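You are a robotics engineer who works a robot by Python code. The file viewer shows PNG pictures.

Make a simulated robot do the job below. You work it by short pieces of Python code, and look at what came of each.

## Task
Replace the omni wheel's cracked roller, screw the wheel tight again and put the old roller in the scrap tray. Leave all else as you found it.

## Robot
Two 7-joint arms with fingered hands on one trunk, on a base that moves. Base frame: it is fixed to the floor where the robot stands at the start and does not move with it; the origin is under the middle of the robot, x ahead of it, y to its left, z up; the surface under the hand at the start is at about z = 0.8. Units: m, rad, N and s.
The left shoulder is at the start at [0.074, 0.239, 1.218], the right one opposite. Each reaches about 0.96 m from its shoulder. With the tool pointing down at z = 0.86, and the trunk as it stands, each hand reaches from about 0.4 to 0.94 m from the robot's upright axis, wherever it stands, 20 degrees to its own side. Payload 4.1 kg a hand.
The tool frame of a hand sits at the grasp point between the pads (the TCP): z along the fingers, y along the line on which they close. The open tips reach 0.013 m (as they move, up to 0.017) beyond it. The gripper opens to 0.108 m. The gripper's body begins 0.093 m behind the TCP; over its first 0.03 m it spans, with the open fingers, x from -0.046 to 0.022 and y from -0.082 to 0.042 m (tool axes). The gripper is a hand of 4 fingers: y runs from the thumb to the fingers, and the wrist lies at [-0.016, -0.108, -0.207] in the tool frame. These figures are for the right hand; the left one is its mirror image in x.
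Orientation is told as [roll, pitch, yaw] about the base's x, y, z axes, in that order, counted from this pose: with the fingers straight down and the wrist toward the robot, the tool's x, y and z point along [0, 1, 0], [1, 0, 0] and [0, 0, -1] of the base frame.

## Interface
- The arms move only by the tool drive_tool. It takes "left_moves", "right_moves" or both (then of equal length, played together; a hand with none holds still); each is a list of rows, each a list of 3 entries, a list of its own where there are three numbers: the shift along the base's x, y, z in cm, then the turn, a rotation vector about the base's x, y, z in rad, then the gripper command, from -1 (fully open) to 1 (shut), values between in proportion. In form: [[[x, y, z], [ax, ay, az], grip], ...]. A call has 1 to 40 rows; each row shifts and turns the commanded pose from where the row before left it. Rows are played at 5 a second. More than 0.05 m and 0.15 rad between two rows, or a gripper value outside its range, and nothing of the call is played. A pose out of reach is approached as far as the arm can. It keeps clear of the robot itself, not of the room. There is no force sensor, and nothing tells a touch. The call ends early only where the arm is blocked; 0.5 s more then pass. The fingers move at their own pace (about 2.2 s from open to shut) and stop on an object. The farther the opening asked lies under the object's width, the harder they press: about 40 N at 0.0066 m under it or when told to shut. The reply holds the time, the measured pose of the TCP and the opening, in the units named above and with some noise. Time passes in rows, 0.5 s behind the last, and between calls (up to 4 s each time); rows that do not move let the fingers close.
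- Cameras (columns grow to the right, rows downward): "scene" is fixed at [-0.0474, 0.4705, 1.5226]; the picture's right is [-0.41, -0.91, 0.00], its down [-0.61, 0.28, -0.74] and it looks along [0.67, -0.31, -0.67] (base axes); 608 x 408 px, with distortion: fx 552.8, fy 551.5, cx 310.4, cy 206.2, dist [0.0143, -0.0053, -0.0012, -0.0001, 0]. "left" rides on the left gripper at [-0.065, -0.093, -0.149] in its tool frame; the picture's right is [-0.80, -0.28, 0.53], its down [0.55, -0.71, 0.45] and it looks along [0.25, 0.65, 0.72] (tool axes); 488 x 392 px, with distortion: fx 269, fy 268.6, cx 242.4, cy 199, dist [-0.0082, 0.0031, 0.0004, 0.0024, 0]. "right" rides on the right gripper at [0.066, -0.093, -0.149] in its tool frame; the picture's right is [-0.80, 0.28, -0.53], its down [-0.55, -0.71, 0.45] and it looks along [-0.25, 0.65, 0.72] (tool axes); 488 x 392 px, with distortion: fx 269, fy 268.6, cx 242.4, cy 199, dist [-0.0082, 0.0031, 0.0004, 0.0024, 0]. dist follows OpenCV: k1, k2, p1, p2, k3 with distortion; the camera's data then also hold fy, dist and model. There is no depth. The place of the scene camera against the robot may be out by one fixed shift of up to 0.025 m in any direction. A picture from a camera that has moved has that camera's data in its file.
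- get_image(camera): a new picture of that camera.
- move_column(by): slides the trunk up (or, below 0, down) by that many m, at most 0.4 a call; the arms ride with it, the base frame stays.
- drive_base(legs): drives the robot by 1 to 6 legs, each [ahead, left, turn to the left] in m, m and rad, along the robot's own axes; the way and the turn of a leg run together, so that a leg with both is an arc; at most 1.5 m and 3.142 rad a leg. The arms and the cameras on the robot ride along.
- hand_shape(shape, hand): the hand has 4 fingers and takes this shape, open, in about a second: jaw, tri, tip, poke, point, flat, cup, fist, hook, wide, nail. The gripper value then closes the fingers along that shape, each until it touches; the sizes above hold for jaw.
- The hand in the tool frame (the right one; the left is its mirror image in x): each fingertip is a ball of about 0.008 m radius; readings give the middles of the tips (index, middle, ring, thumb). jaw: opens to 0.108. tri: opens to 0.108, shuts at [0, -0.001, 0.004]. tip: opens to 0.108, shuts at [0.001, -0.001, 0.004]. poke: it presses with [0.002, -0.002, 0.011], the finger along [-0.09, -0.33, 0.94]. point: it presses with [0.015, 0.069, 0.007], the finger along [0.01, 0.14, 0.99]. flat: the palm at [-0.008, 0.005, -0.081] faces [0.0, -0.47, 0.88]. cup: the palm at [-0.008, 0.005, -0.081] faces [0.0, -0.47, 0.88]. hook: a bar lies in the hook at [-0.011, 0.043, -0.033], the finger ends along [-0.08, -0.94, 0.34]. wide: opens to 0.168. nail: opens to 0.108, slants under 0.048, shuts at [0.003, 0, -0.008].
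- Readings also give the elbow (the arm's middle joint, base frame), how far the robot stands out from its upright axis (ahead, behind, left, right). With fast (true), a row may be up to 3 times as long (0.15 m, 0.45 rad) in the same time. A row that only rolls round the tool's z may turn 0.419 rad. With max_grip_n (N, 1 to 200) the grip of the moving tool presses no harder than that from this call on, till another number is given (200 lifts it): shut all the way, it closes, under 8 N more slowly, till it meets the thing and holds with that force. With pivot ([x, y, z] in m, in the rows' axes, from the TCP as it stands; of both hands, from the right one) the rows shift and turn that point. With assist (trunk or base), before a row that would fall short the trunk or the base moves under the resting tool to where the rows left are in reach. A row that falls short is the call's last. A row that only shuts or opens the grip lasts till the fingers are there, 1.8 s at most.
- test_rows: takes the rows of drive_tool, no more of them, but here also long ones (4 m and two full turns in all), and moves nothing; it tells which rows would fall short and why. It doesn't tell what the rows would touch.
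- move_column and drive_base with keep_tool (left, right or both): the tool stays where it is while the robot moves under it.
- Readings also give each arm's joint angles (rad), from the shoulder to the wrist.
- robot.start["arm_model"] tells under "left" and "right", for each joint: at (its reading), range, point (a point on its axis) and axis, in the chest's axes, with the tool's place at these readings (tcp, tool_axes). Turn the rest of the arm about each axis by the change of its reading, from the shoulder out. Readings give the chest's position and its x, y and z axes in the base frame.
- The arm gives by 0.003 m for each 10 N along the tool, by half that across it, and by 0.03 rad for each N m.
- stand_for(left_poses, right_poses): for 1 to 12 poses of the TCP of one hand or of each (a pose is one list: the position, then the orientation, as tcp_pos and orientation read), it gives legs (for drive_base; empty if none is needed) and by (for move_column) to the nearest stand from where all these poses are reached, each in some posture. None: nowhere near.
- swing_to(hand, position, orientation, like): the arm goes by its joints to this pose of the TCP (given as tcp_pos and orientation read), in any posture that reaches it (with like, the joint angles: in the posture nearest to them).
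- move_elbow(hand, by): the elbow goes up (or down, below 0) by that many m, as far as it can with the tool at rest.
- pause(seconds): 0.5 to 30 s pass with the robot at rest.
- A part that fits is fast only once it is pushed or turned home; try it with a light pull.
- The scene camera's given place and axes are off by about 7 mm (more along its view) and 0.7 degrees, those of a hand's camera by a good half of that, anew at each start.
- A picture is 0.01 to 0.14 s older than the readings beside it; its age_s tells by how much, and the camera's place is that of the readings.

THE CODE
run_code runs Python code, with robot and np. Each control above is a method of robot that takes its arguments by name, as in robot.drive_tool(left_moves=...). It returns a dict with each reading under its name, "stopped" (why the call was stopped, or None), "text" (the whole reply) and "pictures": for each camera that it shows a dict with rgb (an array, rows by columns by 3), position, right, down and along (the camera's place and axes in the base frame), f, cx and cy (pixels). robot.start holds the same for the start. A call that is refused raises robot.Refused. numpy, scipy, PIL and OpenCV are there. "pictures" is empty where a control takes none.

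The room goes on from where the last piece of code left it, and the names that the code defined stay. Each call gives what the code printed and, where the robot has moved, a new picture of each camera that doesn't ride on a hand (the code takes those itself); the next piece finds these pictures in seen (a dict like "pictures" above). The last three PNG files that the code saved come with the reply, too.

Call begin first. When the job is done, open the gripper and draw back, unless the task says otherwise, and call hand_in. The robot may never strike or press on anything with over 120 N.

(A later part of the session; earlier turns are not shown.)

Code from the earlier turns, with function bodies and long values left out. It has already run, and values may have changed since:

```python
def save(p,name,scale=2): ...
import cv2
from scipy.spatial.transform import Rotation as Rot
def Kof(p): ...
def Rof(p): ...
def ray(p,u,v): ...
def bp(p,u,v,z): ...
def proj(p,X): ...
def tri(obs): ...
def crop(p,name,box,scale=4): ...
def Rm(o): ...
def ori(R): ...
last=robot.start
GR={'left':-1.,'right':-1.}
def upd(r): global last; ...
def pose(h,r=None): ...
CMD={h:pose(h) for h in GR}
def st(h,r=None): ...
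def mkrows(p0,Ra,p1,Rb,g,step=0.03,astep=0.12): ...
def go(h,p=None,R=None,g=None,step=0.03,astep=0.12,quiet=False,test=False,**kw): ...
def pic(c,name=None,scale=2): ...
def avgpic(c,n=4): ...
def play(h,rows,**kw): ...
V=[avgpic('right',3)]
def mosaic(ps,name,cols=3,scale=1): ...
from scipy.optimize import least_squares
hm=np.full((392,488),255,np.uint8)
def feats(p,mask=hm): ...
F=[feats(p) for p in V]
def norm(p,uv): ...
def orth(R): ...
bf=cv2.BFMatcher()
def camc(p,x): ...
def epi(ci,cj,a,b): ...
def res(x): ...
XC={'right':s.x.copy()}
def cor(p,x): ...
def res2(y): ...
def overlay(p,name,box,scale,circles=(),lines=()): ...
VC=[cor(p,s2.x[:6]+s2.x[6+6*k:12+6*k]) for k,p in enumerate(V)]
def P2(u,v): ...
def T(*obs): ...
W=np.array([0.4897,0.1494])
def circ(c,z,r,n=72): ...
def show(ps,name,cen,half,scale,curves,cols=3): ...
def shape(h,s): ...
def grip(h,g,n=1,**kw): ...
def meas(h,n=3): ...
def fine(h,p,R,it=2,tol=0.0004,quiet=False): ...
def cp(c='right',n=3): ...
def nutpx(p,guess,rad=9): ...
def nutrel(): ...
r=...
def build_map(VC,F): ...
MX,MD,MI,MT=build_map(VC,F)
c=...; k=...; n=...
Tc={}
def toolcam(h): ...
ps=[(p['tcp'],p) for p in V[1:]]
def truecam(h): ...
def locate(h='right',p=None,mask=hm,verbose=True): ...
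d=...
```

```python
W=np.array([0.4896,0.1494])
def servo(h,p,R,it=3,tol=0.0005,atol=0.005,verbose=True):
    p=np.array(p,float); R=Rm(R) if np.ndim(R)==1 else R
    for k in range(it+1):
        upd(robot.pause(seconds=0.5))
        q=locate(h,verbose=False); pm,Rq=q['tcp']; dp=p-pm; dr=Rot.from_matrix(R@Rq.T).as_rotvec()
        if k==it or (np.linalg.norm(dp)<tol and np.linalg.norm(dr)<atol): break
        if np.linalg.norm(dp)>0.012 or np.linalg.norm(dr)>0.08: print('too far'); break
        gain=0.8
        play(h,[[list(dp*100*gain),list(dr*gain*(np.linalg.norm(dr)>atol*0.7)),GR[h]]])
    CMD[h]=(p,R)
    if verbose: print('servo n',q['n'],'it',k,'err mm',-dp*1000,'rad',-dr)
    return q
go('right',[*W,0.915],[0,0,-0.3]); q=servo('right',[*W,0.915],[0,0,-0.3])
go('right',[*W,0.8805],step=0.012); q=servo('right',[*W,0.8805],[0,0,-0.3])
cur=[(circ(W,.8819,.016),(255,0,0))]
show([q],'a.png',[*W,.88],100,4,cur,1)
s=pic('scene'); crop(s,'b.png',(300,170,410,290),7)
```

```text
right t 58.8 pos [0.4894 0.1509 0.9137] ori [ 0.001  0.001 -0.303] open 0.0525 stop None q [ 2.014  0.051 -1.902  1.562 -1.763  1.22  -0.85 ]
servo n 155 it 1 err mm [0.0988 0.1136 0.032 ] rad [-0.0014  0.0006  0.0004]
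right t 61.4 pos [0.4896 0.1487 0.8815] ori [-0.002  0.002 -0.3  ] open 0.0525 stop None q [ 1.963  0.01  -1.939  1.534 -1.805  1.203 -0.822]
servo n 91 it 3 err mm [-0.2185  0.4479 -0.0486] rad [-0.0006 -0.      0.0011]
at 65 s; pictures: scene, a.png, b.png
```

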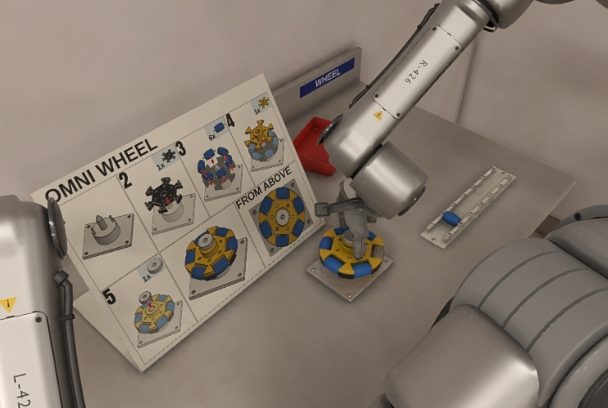

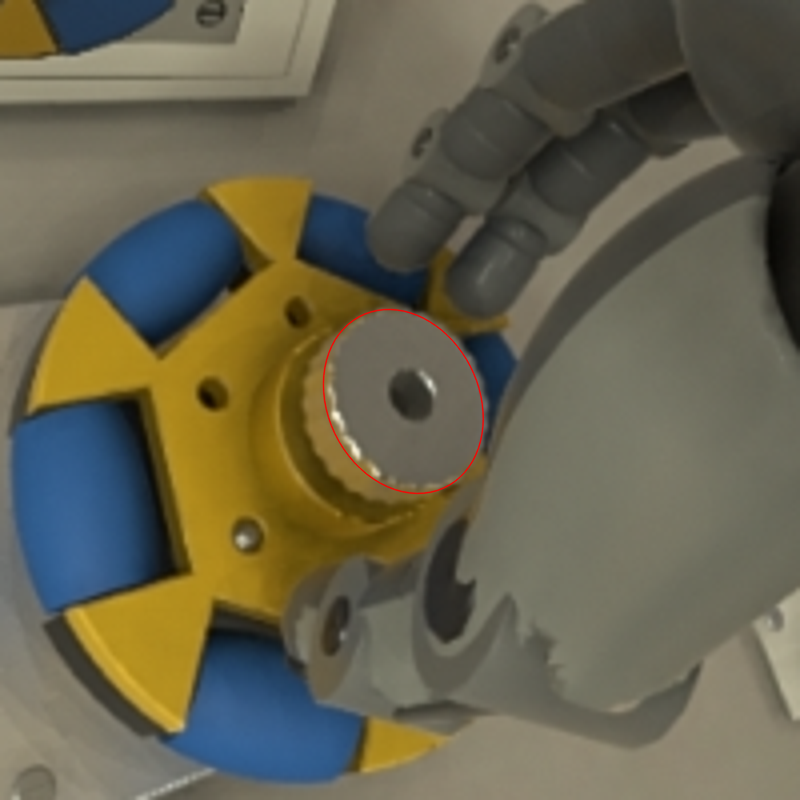

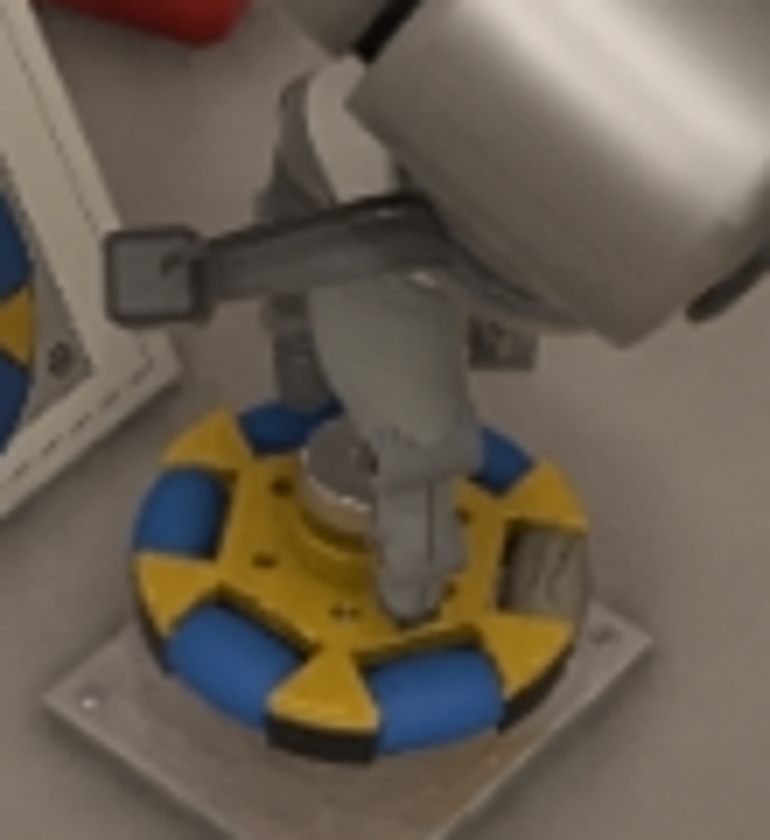

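```python
def tips(h='right'): print('open',last[h+'_opening'],'tips',np.array(last[h+'_fingertips'])[[0,1,3]].tolist())
r=grip('right',1,2,max_grip_n=25); tips(); st('right')
q=locate(); show([q],'a.png',[*W,.88],70,6,cur,1)
```

```text
open 0.0238 tips [[0.0095, 0.0188, 0.0034], [-0.0103, 0.0203, 0.004], [-0.001, -0.0197, 0.0026]]
right t 66.9 pos [0.4897 0.1498 0.88  ] ori [ 0.     0.002 -0.297] open 0.0238 stop None q [ 1.963  0.007 -1.939  1.534 -1.808  1.201 -0.819]
loc n 104 rms 0.37 tcp [0.489  0.1498 0.8801] ori [-0.0007  0.0003 -0.2961] read [0.4897 0.1498 0.88  ] [ 0.     0.002 -0.297]
at 67 s; pictures: scene, a.png
```

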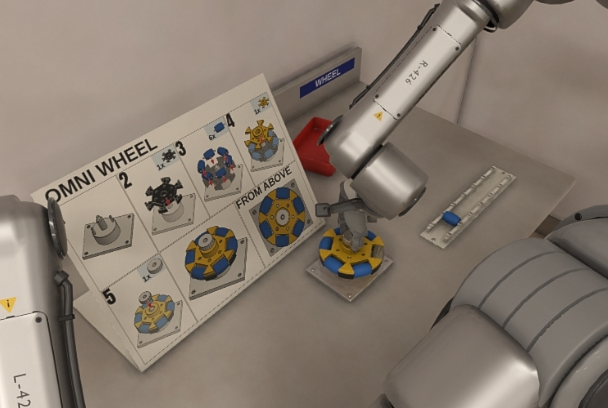

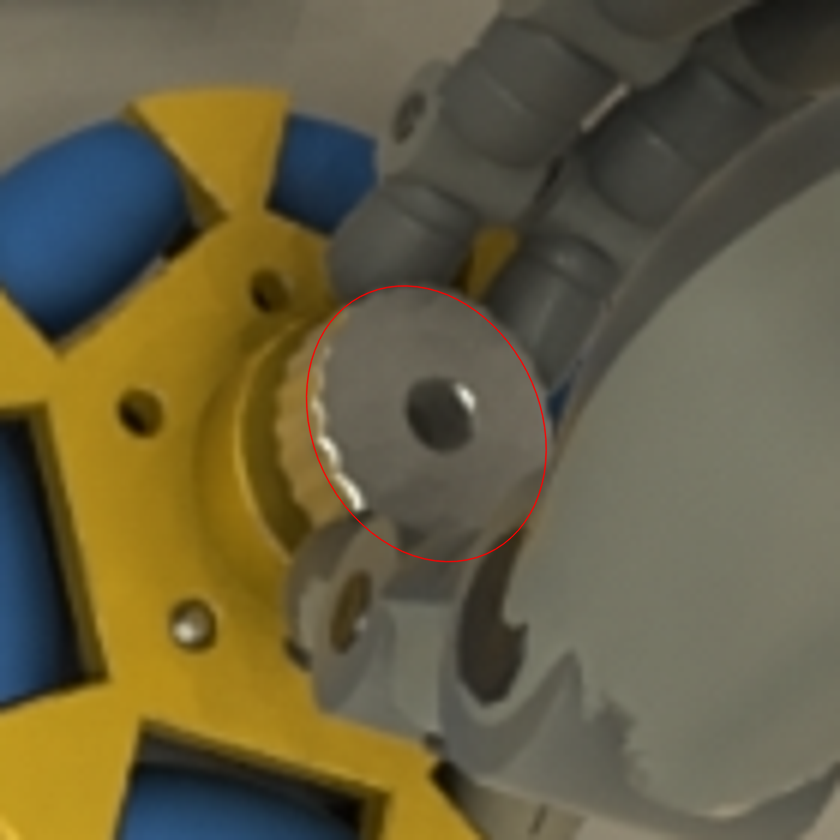

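```python
def turn(h,ang,dz=0,step=0.06,g=None,**kw):
    n=max(1,int(np.ceil(abs(ang)/step-1e-9)))
    return play(h,[[[0,0,dz*100/n],[0,0,ang/n],GR[h] if g is None else g]]*n,**kw)
def nutcrop(p,s=6): return overlay(p,None,(210,220,280,290),s)
ims=[nutcrop(avgpic('right',3))]
for i in range(5):
    r=turn('right',0.08,0.00002,step=0.04); st('right'); tips(); ims.append(nutcrop(avgpic('right',3)))
mosaic(ims,'a.png',3,1)
```

```text
right t 67.8 pos [0.4899 0.1499 0.8802] ori [-0.003  0.004 -0.226] open 0.0229 stop None q [ 1.967  0.021 -1.941  1.559 -1.841  1.169 -0.853]
open 0.0229 tips [[0.0093, 0.0193, 0.0038], [-0.0101, 0.0199, 0.0034], [-0.001, -0.0197, 0.0026]]
right t 68.7 pos [0.4899 0.1495 0.8801] ori [-0.003  0.004 -0.147] open 0.0229 stop None q [ 1.972  0.035 -1.948  1.588 -1.883  1.129 -0.887]
open 0.0229 tips [[0.0093, 0.0193, 0.0038], [-0.0108, 0.0179, 0.0033], [-0.001, -0.0185, 0.0038]]
right t 69.6 pos [0.4897 0.1493 0.8802] ori [-0.004  0.001 -0.075] open 0.0231 stop None q [ 1.979  0.045 -1.951  1.614 -1.92   1.098 -0.915]
open 0.0231 tips [[0.0093, 0.0193, 0.0038], [-0.0108, 0.0179, 0.0033], [-0.001, -0.0185, 0.0038]]
right t 70.5 pos [0.4889 0.1487 0.8812] ori [-0.003  0.002  0.006] open 0.0229 stop None q [ 1.981  0.063 -1.958  1.642 -1.965  1.054 -0.946]
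open 0.0229 tips [[0.0092, 0.0204, 0.0043], [-0.0106, 0.0176, 0.0032], [-0.001, -0.0185, 0.0038]]
right t 71.4 pos [0.4889 0.1484 0.8813] ori [-0.005  0.004  0.085] open 0.0229 stop None q [ 1.984  0.077 -1.963  1.663 -2.     1.014 -0.988]
open 0.0229 tips [[0.0092, 0.0204, 0.0043], [-0.0106, 0.0176, 0.0032], [-0.0008, -0.0199, 0.0029]]
at 71 s; pictures: scene, a.png
```

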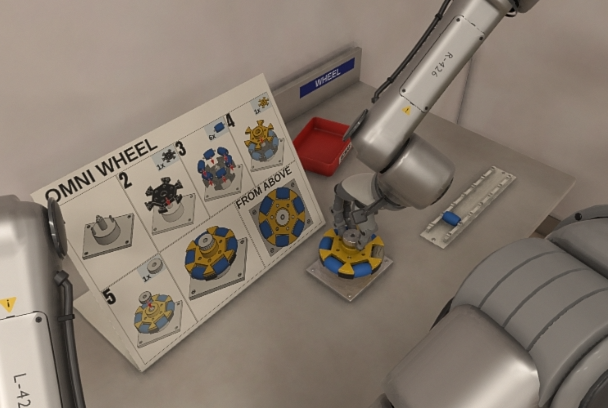

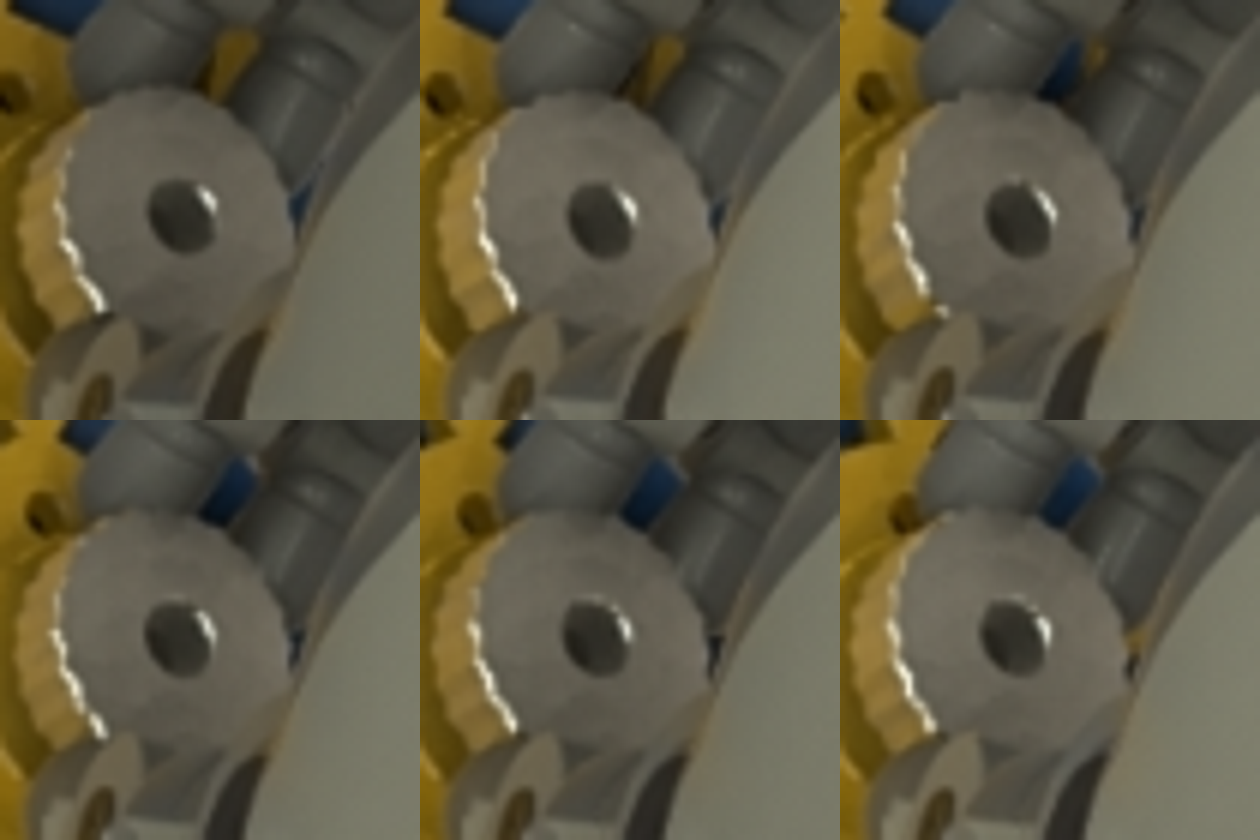

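```python
def toolview(p,h='right'):
    q=dict(p); t,R=truecam(h); q['position']=t; q['right'],q['down'],q['along']=R.T; return q
tv=toolview(V[1])
from scipy.ndimage import map_coordinates
def unwrap(img,cen,off=(0,0),s=1,angs=np.radians(np.arange(-80,100,0.5))):
    # tool frame; rows: top face radius 4..16 mm, then the side 0..11 mm down
    prof=[(r,0) for r in np.arange(.005,.0158,.0002)]+[(.0158,d) for d in np.arange(0,.013,.0002)]
    X=np.array([[cen[0]+r*np.cos(a),cen[1]+r*np.sin(a),cen[2]+d] for r,d in prof for a in angs])
    uv=(proj(tv,X)+.5-off)*s-.5
    return np.stack([map_coordinates(img[...,c].astype(float),[uv[:,1],uv[:,0]],order=1) for c in range(3)],-1).reshape(len(prof),len(angs),3)
U=[]
for im in ims:
    small={'rgb':cv2.resize(im,(70,70),interpolation=cv2.INTER_AREA)}
    uv=nutpx(small,(30,36))+[210,220]; cen=bp(tv,*uv,-0.0017); print(uv,cen)
    U.append(unwrap(im,cen,(210,220),6).clip(0,255).astype(np.uint8))
mosaic([np.clip((u.astype(float)-40)*2,0,255).astype(np.uint8) for u in U],'a.png',1,2)
```

```text
[239.443  256.0539] [-0.0009  0.0014 -0.0017]
[239.3133 256.8072] [-0.001   0.0008 -0.0017]
[239.042  256.6733] [-0.0008  0.0008 -0.0017]
[238.8497 256.3742] [-0.0006  0.0009 -0.0017]
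[238.399  256.3459] [-0.0003  0.0007 -0.0017]
[238.0968 256.2003] [-0.      0.0007 -0.0017]
at 71 s; pictures: a.png
```

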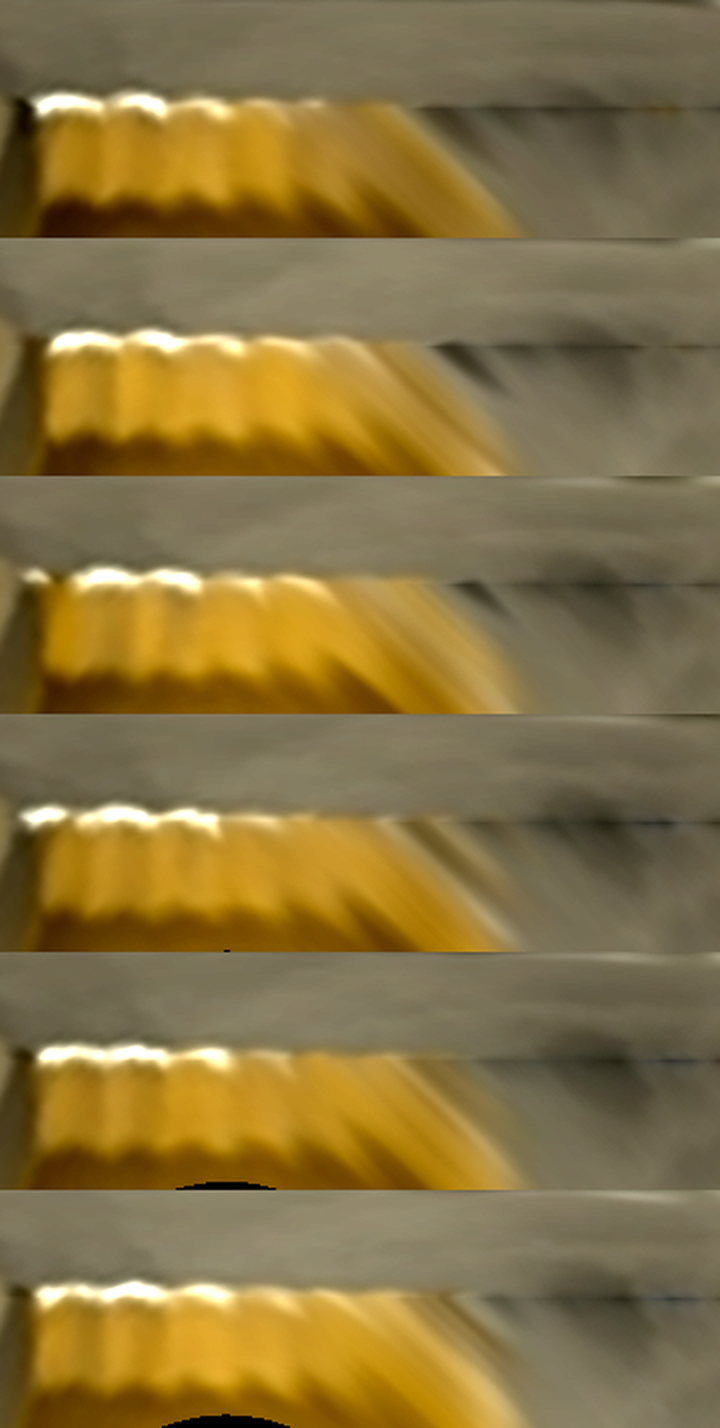

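```python
def knurl(p,z=-0.0017,guess=(239,256)):
    uv=nutpx(p,guess); cen=bp(tv,*uv,z)
    u=unwrap(np.asarray(p['rgb']),cen)
    # phase of the lower rim's scallops
    g=u[...,:2].mean(2); a=np.arange(-80,100,0.5); k=(a>-66)&(a<-4)
    sig=g[92:112].mean(0)[k]; sig=sig-np.polyval(np.polyfit(a[k],sig,2),a[k])
    z_=np.sum(sig*np.hanning(k.sum())*np.exp(-2j*np.pi*a[k]/PER))
    return uv,cen,-np.angle(z_)/2/np.pi*PER,abs(z_),np.clip((u-40)*2,0,255).astype(np.uint8)
PER=360/22
U=[]
for i in range(6):
    if i: r=turn('right',0.1,0.00002,step=0.05)
    p=avgpic('right',3); k=knurl(p); print(last['right_orientation'],k[:4]); U.append(k[4])
mosaic(U,'a.png',1,2); tips()
```

```text
[-0.005, 0.004, 0.085] (array([238.1394, 256.1587]), array([-0.0001,  0.0008, -0.0017]), np.float64(-6.407689714432761), np.float64(120.0606008482572))
[-0.003, 0.003, 0.188] (array([238.2358, 256.459 ]), array([-0.0002,  0.0006, -0.0017]), np.float64(-7.87731295472724), np.float64(106.65793004150134))
[-0.002, 0.002, 0.293] (array([238.5682, 256.3093]), array([-0.0004,  0.0008, -0.0017]), np.float64(6.85362897652309), np.float64(120.36121154476236))
[-0.004, 0.002, 0.393] (array([238.3141, 256.612 ]), array([-0.0003,  0.0005, -0.0017]), np.float64(4.584066918350533), np.float64(87.30305624977431))
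[-0.004, 0.002, 0.494] (array([237.5203, 256.5881]), array([ 0.0003,  0.0002, -0.0017]), np.float64(2.3646804601750158), np.float64(117.60834045081488))
[-0.003, 0.003, 0.594] (array([237.6804, 256.7415]), array([ 0.0001,  0.0002, -0.0017]), np.float64(2.478356803131875), np.float64(139.15386896624824))
open 0.0228 tips [[0.0091, 0.0196, 0.0046], [-0.0087, 0.0191, 0.0034], [-0.0008, -0.0199, 0.0029]]
at 76 s; pictures: scene, a.png
```

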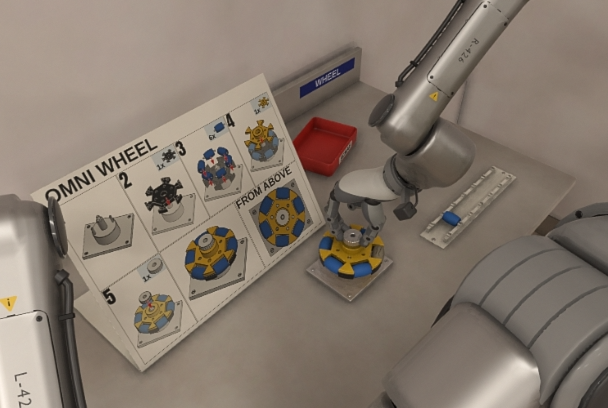

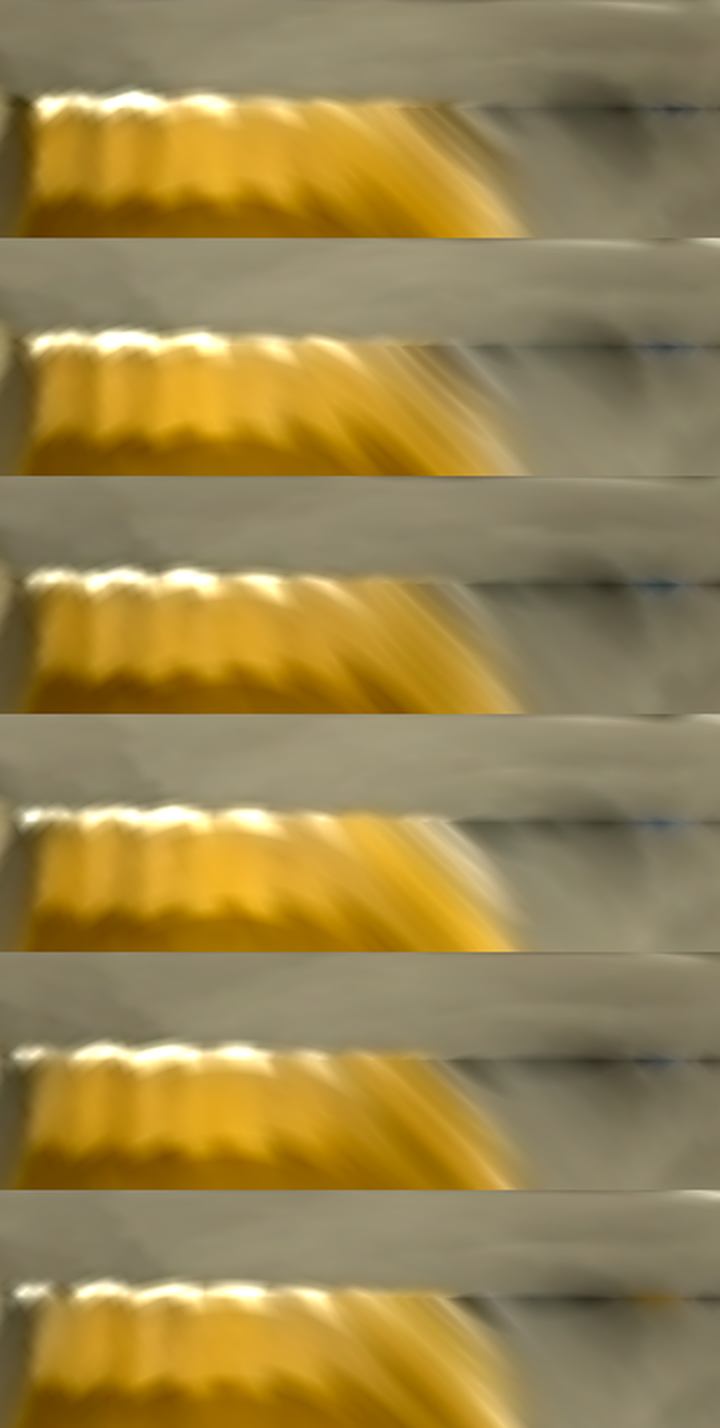

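```python
def nutz(q):
    # height of the nut's top, if it is on the axis W
    uv=nutpx(q,proj(q,[*W,ZN])[0]); d=ray(q,*uv); o=q['position']
    t=((W-o[:2])@d[:2])/(d[:2]@d[:2]); X=o+t*d
    return X,uv
ZN=.8819
q=locate(); print(nutz(q))
r=turn('right',0.8,0.0002,step=0.08,max_grip_n=15); robot.pause(seconds=.5); q=locate(); print(nutz(q),knurl(q)[:4]); tips()
NUT=0.75+0.8
grip('right',0.05,2); q=locate(); print(nutz(q))
turn('right',-1.7,0,step=0.14); q=servo('right',[*W,0.881],[0,0,-0.3]); print(nutz(q))
show([q],'a.png',[*W,.88],70,6,cur,1)
```

```text
loc n 257 rms 0.31 tcp [0.4902 0.1488 0.8804] ori [-0.0004  0.0005  0.5988] read [0.4895 0.1488 0.8811] [-0.003  0.003  0.594]
(array([0.4896, 0.149 , 0.883 ]), array([237.6911, 256.7452]))
loc n 157 rms 0.33 tcp [0.4894 0.1495 0.8801] ori [-0.0007  0.0023  1.3932] read [0.4899 0.1485 0.881 ] [-0.002  0.003  1.395]
(array([0.4892, 0.1498, 0.8826]), array([238.2421, 256.2524])) (array([238.2421, 256.2524]), array([-0.0001,  0.0007, -0.0017]), np.float64(1.381756946977288), np.float64(135.16352994022543))
open 0.0255 tips [[0.0107, 0.0189, 0.004], [-0.0092, 0.0196, 0.0038], [-0.0008, -0.0199, 0.0029]]
loc n 175 rms 0.33 tcp [0.4878 0.1496 0.8799] ori [0.0011 0.0028 1.3917] read [0.4888 0.1493 0.8805] [0.    0.004 1.392]
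(array([0.4893, 0.1497, 0.8828]), array([240.5662, 257.217 ]))
servo n 106 it 1 err mm [ 0.2525  0.2083 -0.1838] rad [ 0.001  -0.0018 -0.0031]
(array([0.4896, 0.1494, 0.8833]), array([238.665, 257.183]))
at 85 s; pictures: scene, a.png
```

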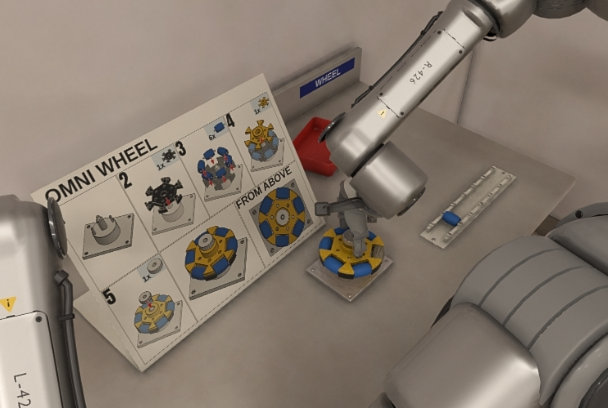

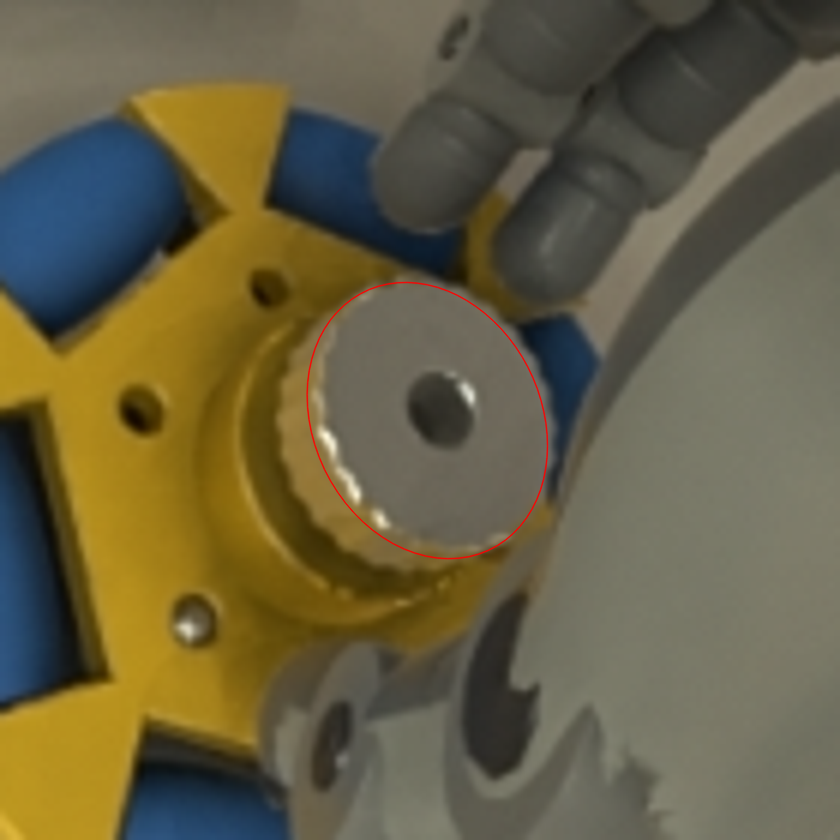

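```python
ZN=0.8833; LOG=[]
def stroke_out(ang=1.8):
    global NUT,ZN
    grip('right',1,2,max_grip_n=12)
    r=turn('right',ang,0.0015*ang/6.283,step=0.1); NUT+=ang
    if r.get('bad'): return 'bad'
    robot.pause(seconds=.5); q=locate(verbose=False); z0=nutz(q)[0][2]; t0=q['tcp'][0]
    play('right',[[[0,0,.125],[0,0,0],1.]]*2); q=locate(verbose=False); X,uv=nutz(q); z1=X[2]
    print('turned %.2f z %.4f lift-> %.4f  tcp'%(NUT,z0,z1),t0,q['tcp'][0],uv,last['right_opening'])
    if z1-z0>0.0012: return 'free'
    play('right',[[[0,0,-.125],[0,0,0],1.]]*2)
    grip('right',0.05,2)
    turn('right',-ang,0,step=0.14); ZN+=0.0004
    q=servo('right',[*W,ZN-0.002],[0,0,-0.3],tol=0.0006); ZN=nutz(q)[0][2]; print(' nut z',ZN); LOG.append((NUT,ZN))
    return 'on'
for i in range(2):
    s=stroke_out(); print(s)
    if s!='on': break
q=locate(); show([q],'a.png',[*W,.88],70,6,cur,1)
```

```text
turned 3.35 z 0.8830 lift-> 0.8824  tcp [0.4896 0.1512 0.8805] [0.4893 0.1512 0.8806] [237.2545 258.9813] 0.0231
servo n 106 it 3 err mm [-0.539  -0.3302 -0.4234] rad [ 0.0034 -0.0039  0.0027]
 nut z 0.8835372514783286
on
turned 5.15 z 0.8840 lift-> 0.8832  tcp [0.4896 0.1506 0.8816] [0.4895 0.1506 0.8819] [236.7623 258.0034] 0.024
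servo n 101 it 3 err mm [ 0.592   0.4386 -0.1434] rad [-0.001  -0.0054 -0.0048]
 nut z 0.8839197294271532
on
loc n 108 rms 0.35 tcp [0.4901 0.1498 0.8819] ori [ 0.0007 -0.0051 -0.3045] read [0.4904 0.1503 0.8816] [ 0.001 -0.004 -0.305]
at 119 s; pictures: scene, a.png
```

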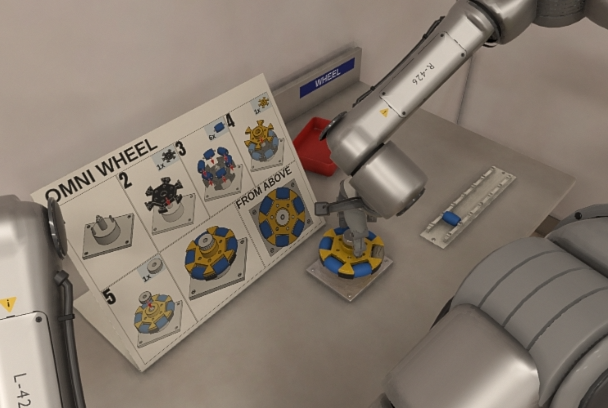

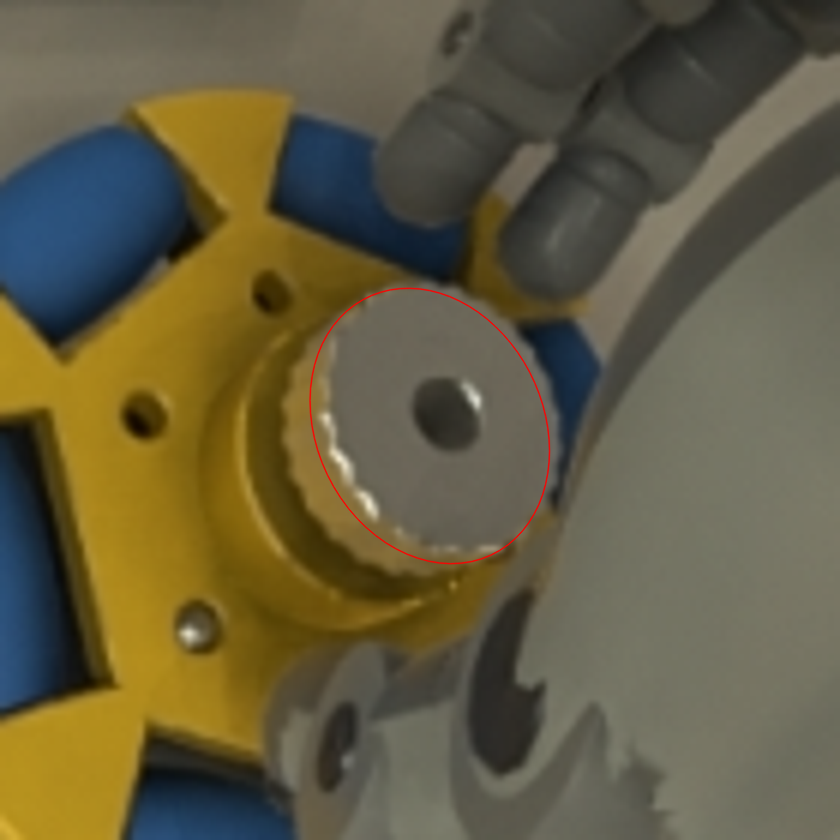

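```python
for i in range(4):
    s=stroke_out(); print(s)
    if s!='on': break
q=locate(); show([q],'a.png',[*W,.88],70,6,cur,1)
```

```text
turned 6.95 z 0.8835 lift-> 0.8837  tcp [0.4889 0.1504 0.8812] [0.4889 0.15   0.8818] [238.1321 257.6458] 0.0239
servo n 113 it 2 err mm [ 0.1808 -0.4339  0.1695] rad [-0.0013  0.0012  0.0013]
 nut z 0.8843306762580309
on
turned 8.75 z 0.8839 lift-> 0.8839  tcp [0.4896 0.1503 0.882 ] [0.4896 0.1507 0.8824] [236.67   258.1241] 0.0257
servo n 113 it 1 err mm [ 0.043   0.0084 -0.3134] rad [-0.0012  0.0032  0.0012]
 nut z 0.8848154870057181
on
turned 10.55 z 0.8852 lift-> 0.8843  tcp [0.4895 0.15   0.8829] [0.4896 0.1502 0.8831] [236.7915 257.5523] 0.0224
servo n 109 it 3 err mm [0.0416 0.1063 0.5902] rad [ 0.0011 -0.0011 -0.0045]
 nut z 0.8851016057089663
on
turned 12.35 z 0.8850 lift-> 0.8846  tcp [0.4885 0.1506 0.8833] [0.4888 0.1505 0.8836] [237.6578 258.7614] 0.0229
servo n 110 it 2 err mm [ 0.2717 -0.0743  0.0468] rad [-0.0011  0.0015 -0.0009]
 nut z 0.8854796604053203
on
loc n 105 rms 0.36 tcp [0.4898 0.1493 0.8836] ori [-0.0019  0.0012 -0.3012] read [0.4888 0.1508 0.8835] [ 0.    -0.001 -0.302]
at 182 s; pictures: scene, a.png
```

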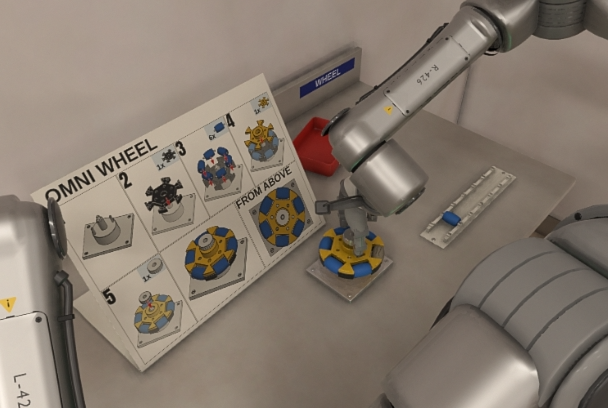

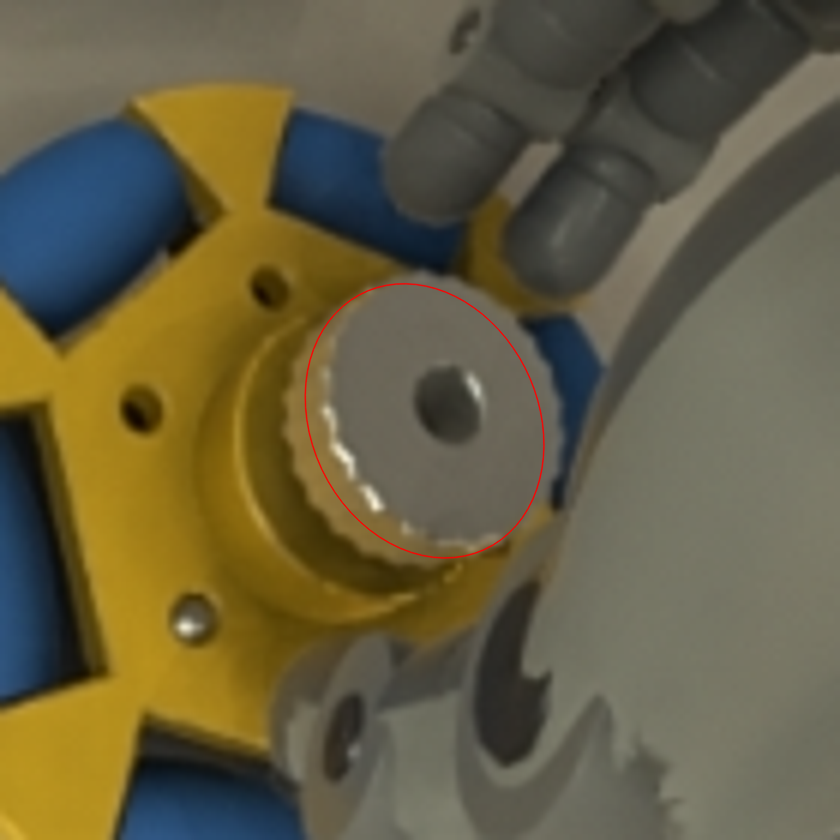

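```python
for i in range(4):
    s=stroke_out(); print(s)
    if s!='on': break
q=locate(); show([q],'a.png',[*W,.88],70,6,cur,1)
```

```text
turned 14.15 z 0.8849 lift-> 0.8855  tcp [0.4888 0.1509 0.8823] [0.489  0.1508 0.8834] [237.9434 258.4782] 0.0231
servo n 109 it 3 err mm [ 0.3063 -0.1232 -0.6925] rad [ 0.0021 -0.0048  0.0011]
 nut z 0.8858522563777088
on
turned 15.95 z 0.8856 lift-> 0.8857  tcp [0.489  0.1507 0.8834] [0.4893 0.1509 0.8836] [237.5248 258.5565] 0.0233
servo n 106 it 3 err mm [-0.1756  0.1553  0.5569] rad [-0.0014  0.0007  0.002 ]
 nut z 0.8861026063776043
on
turned 17.75 z 0.8857 lift-> 0.8854  tcp [0.4896 0.1502 0.8844] [0.4899 0.1503 0.8848] [235.8985 257.8728] 0.0234
servo n 118 it 3 err mm [-0.4145  0.0005  0.5612] rad [-0.0025 -0.0035 -0.0016]
 nut z 0.8865116561532148
on
turned 19.55 z 0.8863 lift-> 0.8862  tcp [0.4894 0.1503 0.885 ] [0.4894 0.1503 0.8854] [236.6871 258.1509] 0.0233
servo n 114 it 3 err mm [-0.1291  0.0081  0.515 ] rad [-0.0028 -0.0021  0.0075]
 nut z 0.8870144842556918
on
loc n 118 rms 0.37 tcp [0.4896 0.1494 0.8853] ori [-0.0019 -0.0032 -0.2926] read [0.4901 0.15   0.8847] [-0.002 -0.003 -0.293]
at 249 s; pictures: scene, a.png
```

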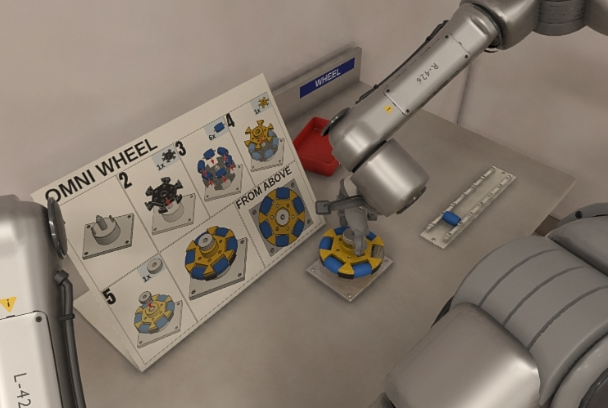

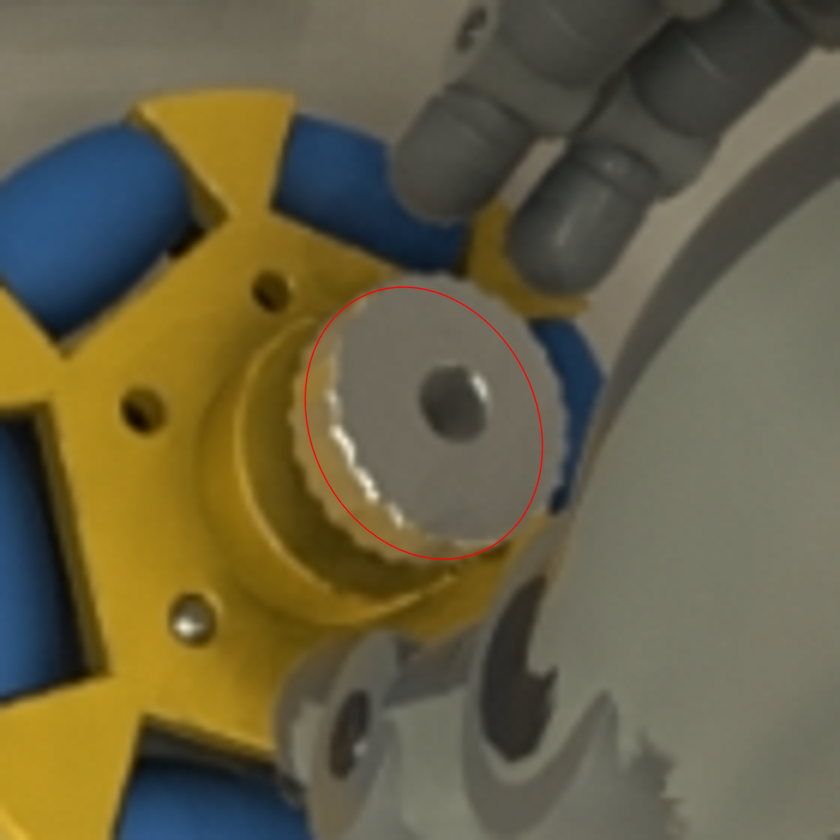

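```python
for i in range(4):
    s=stroke_out(); print(s)
    if s!='on': break
q=locate(); show([q],'a.png',[*W,.88],70,6,cur,1)
```

```text
turned 21.35 z 0.8864 lift-> 0.8865  tcp [0.4886 0.1501 0.8846] [0.4887 0.1502 0.8854] [237.849  258.3707] 0.0231
servo n 112 it 2 err mm [ 0.2454 -0.4914  0.231 ] rad [-0.0044 -0.0003 -0.001 ]
 nut z 0.887243729188449
on
turned 23.15 z 0.8864 lift-> 0.8870  tcp [0.4891 0.1504 0.8847] [0.4894 0.1502 0.8858] [237.1112 258.2313] 0.0236
servo n 109 it 3 err mm [-0.9483 -0.7618 -0.3052] rad [-0.0008  0.0021  0.0016]
 nut z 0.8874849109252493
on
turned 24.95 z 0.8876 lift-> 0.8874  tcp [0.4896 0.1505 0.8852] [0.4897 0.1499 0.8861] [236.7714 257.246 ] 0.0241
servo n 116 it 2 err mm [0.1633 0.1474 0.091 ] rad [-0.001  -0.0026 -0.0004]
 nut z 0.8879156755646186
on
turned 26.75 z 0.8875 lift-> 0.8905  tcp [0.4895 0.1509 0.8853] [0.4889 0.1515 0.8881] [237.8353 258.8084] 0.0245
free
loc n 98 rms 0.32 tcp [0.4889 0.1514 0.8877] ori [ 0.0093 -0.0032  1.5021] read [0.4902 0.1502 0.8891] [ 0.009 -0.001  1.502]
at 305 s; pictures: scene, a.png
```

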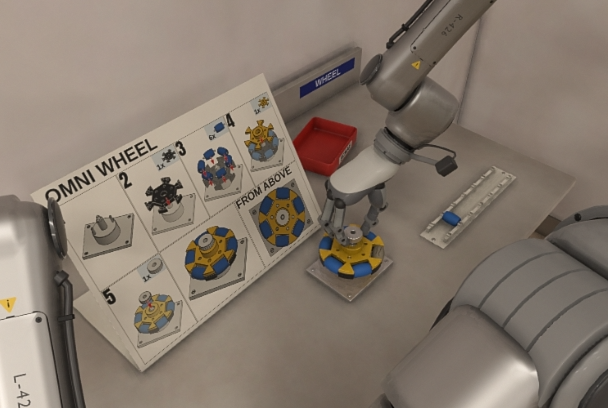

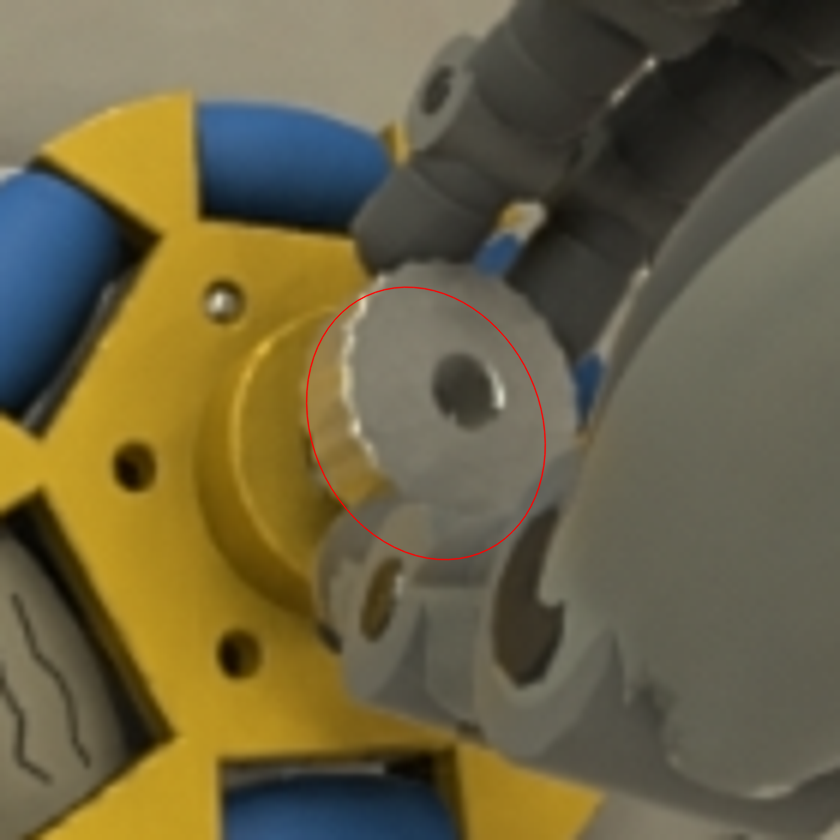

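```python
r=play('right',[[[0,0,.3],[0,0,0],1.]]*4+[[[0,0,.8],[0,0,0],1.]]*4); st('right'); tips()
q=locate(); show([q],'a.png',[*W,.89],90,5,[],1)
s=avgpic('scene'); crop(s,'b.png',(305,180,405,290),8)
```

```text
right t 307.4 pos [0.4893 0.1509 0.9318] ori [ 0.01  -0.001  1.504] open 0.0234 stop None q [ 2.211  0.159 -2.3    1.616 -2.227 -0.258 -1.841]
open 0.0234 tips [[0.0106, 0.0175, 0.0039], [-0.0092, 0.0181, 0.0034], [-0.0013, -0.022, 0.0024]]
loc n 51 rms 0.22 tcp [0.4887 0.1511 0.9316] ori [ 0.0091 -0.0025  1.5045] read [0.4893 0.1509 0.9318] [ 0.01  -0.001  1.504]
at 307 s; pictures: scene, a.png, b.png
```

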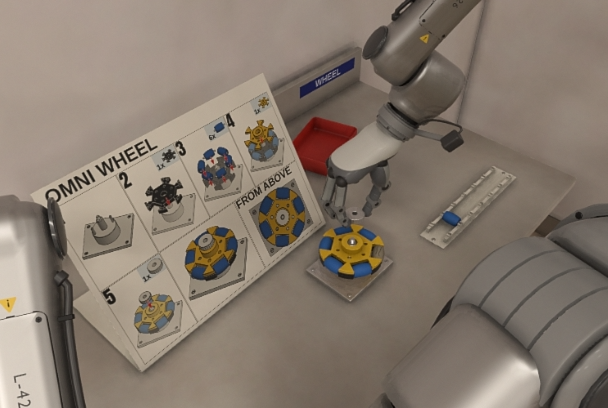

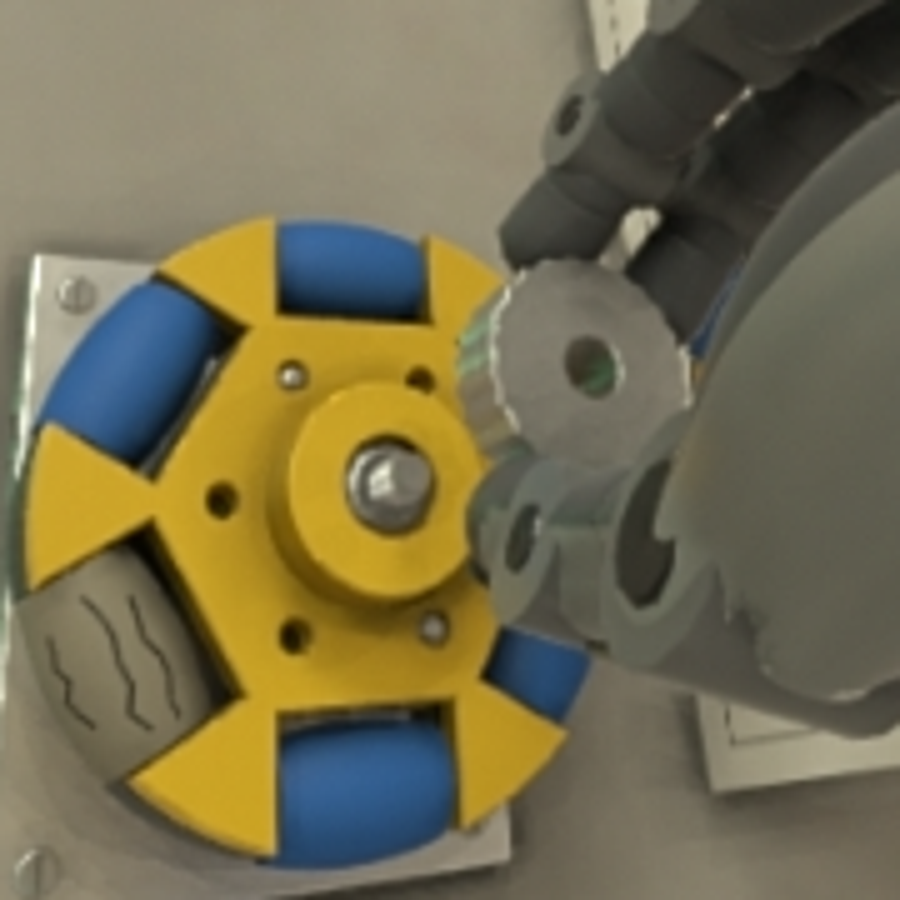

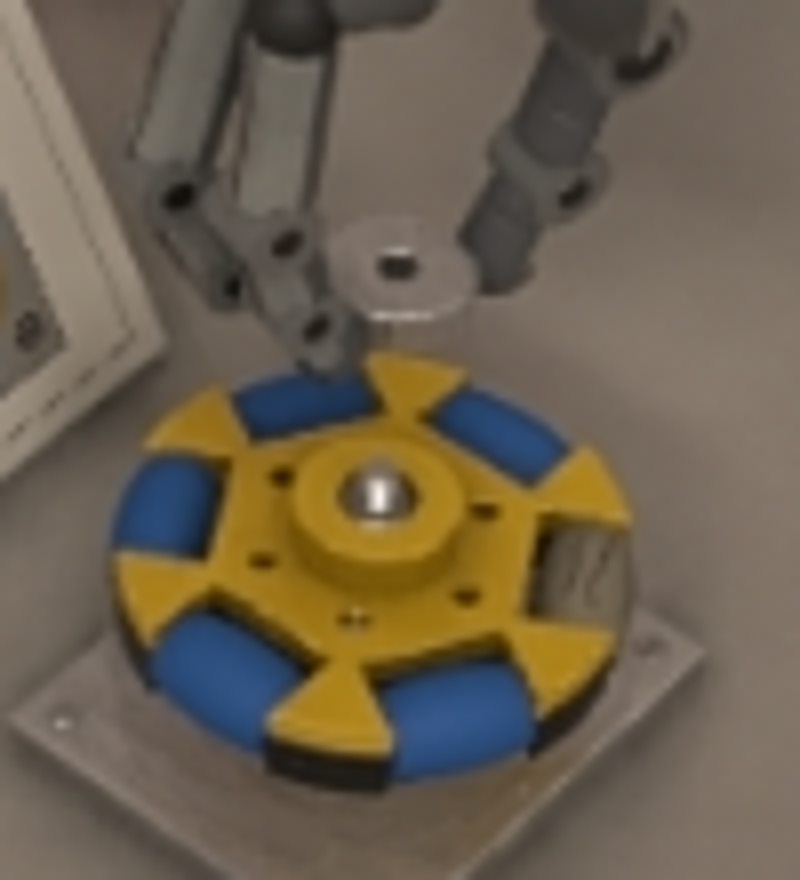

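```python
NP=np.array([0.59,0.01])
go('right',[0.53,0.07,0.935],[0,0,1.2],step=0.02,astep=0.06,quiet=True)
go('right',[*NP,0.90],[0,0,1.0],step=0.02,astep=0.06)
go('right',[*NP,0.83],step=0.015)
q=servo('right',[*NP,0.83],[0,0,1.0],it=1,tol=0.001); save(q,'a.png')
for i in range(7):
    z=[0.822,0.818,0.816,0.8145,0.813,0.8115,0.810][i]
    go('right',[*NP,z],step=0.004,quiet=True); q=locate(verbose=False); print(z,q['n'],q['tcp'][0],nutpx(q,(238,259)),last['right_tcp_pos'])
    if q['tcp'][0][2]-z>0.0015: break
show([q],'b.png',[*NP,.81],70,6,[],1); tips()
```

```text
right t 310.4 pos [0.5895 0.0107 0.8981] ori [ 0.007 -0.004  1.003] open 0.0234 stop None q [ 1.997  0.463 -2.342  1.637 -2.15  -0.014 -1.881]
right t 311.9 pos [0.59   0.0106 0.8285] ori [ 0.007 -0.005  1.003] open 0.0234 stop None q [ 1.791  0.471 -2.236  1.56  -2.224  0.077 -1.963]
servo n 34 it 1 err mm [ 0.2336  0.3911 -0.1166] rad [-0.0045  0.0028  0.0007]
0.822 23 [0.5918 0.0098 0.8211] [237.6276 258.6363] [0.5916, 0.0093, 0.8226]
0.818 15 [0.5922 0.0097 0.8179] [237.5736 258.6595] [0.5919, 0.0099, 0.8182]
0.816 12 [0.5916 0.0093 0.8174] [237.8365 258.5074] [0.5918, 0.0096, 0.8165]
0.8145 13 [0.5913 0.0084 0.8162] [237.6789 258.6926] [0.5914, 0.0088, 0.817]
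open 0.0236 tips [[0.0106, 0.018, 0.0035], [-0.0092, 0.0181, 0.0034], [-0.0013, -0.0225, 0.0028]]
at 317 s; pictures: scene, a.png, b.png
```

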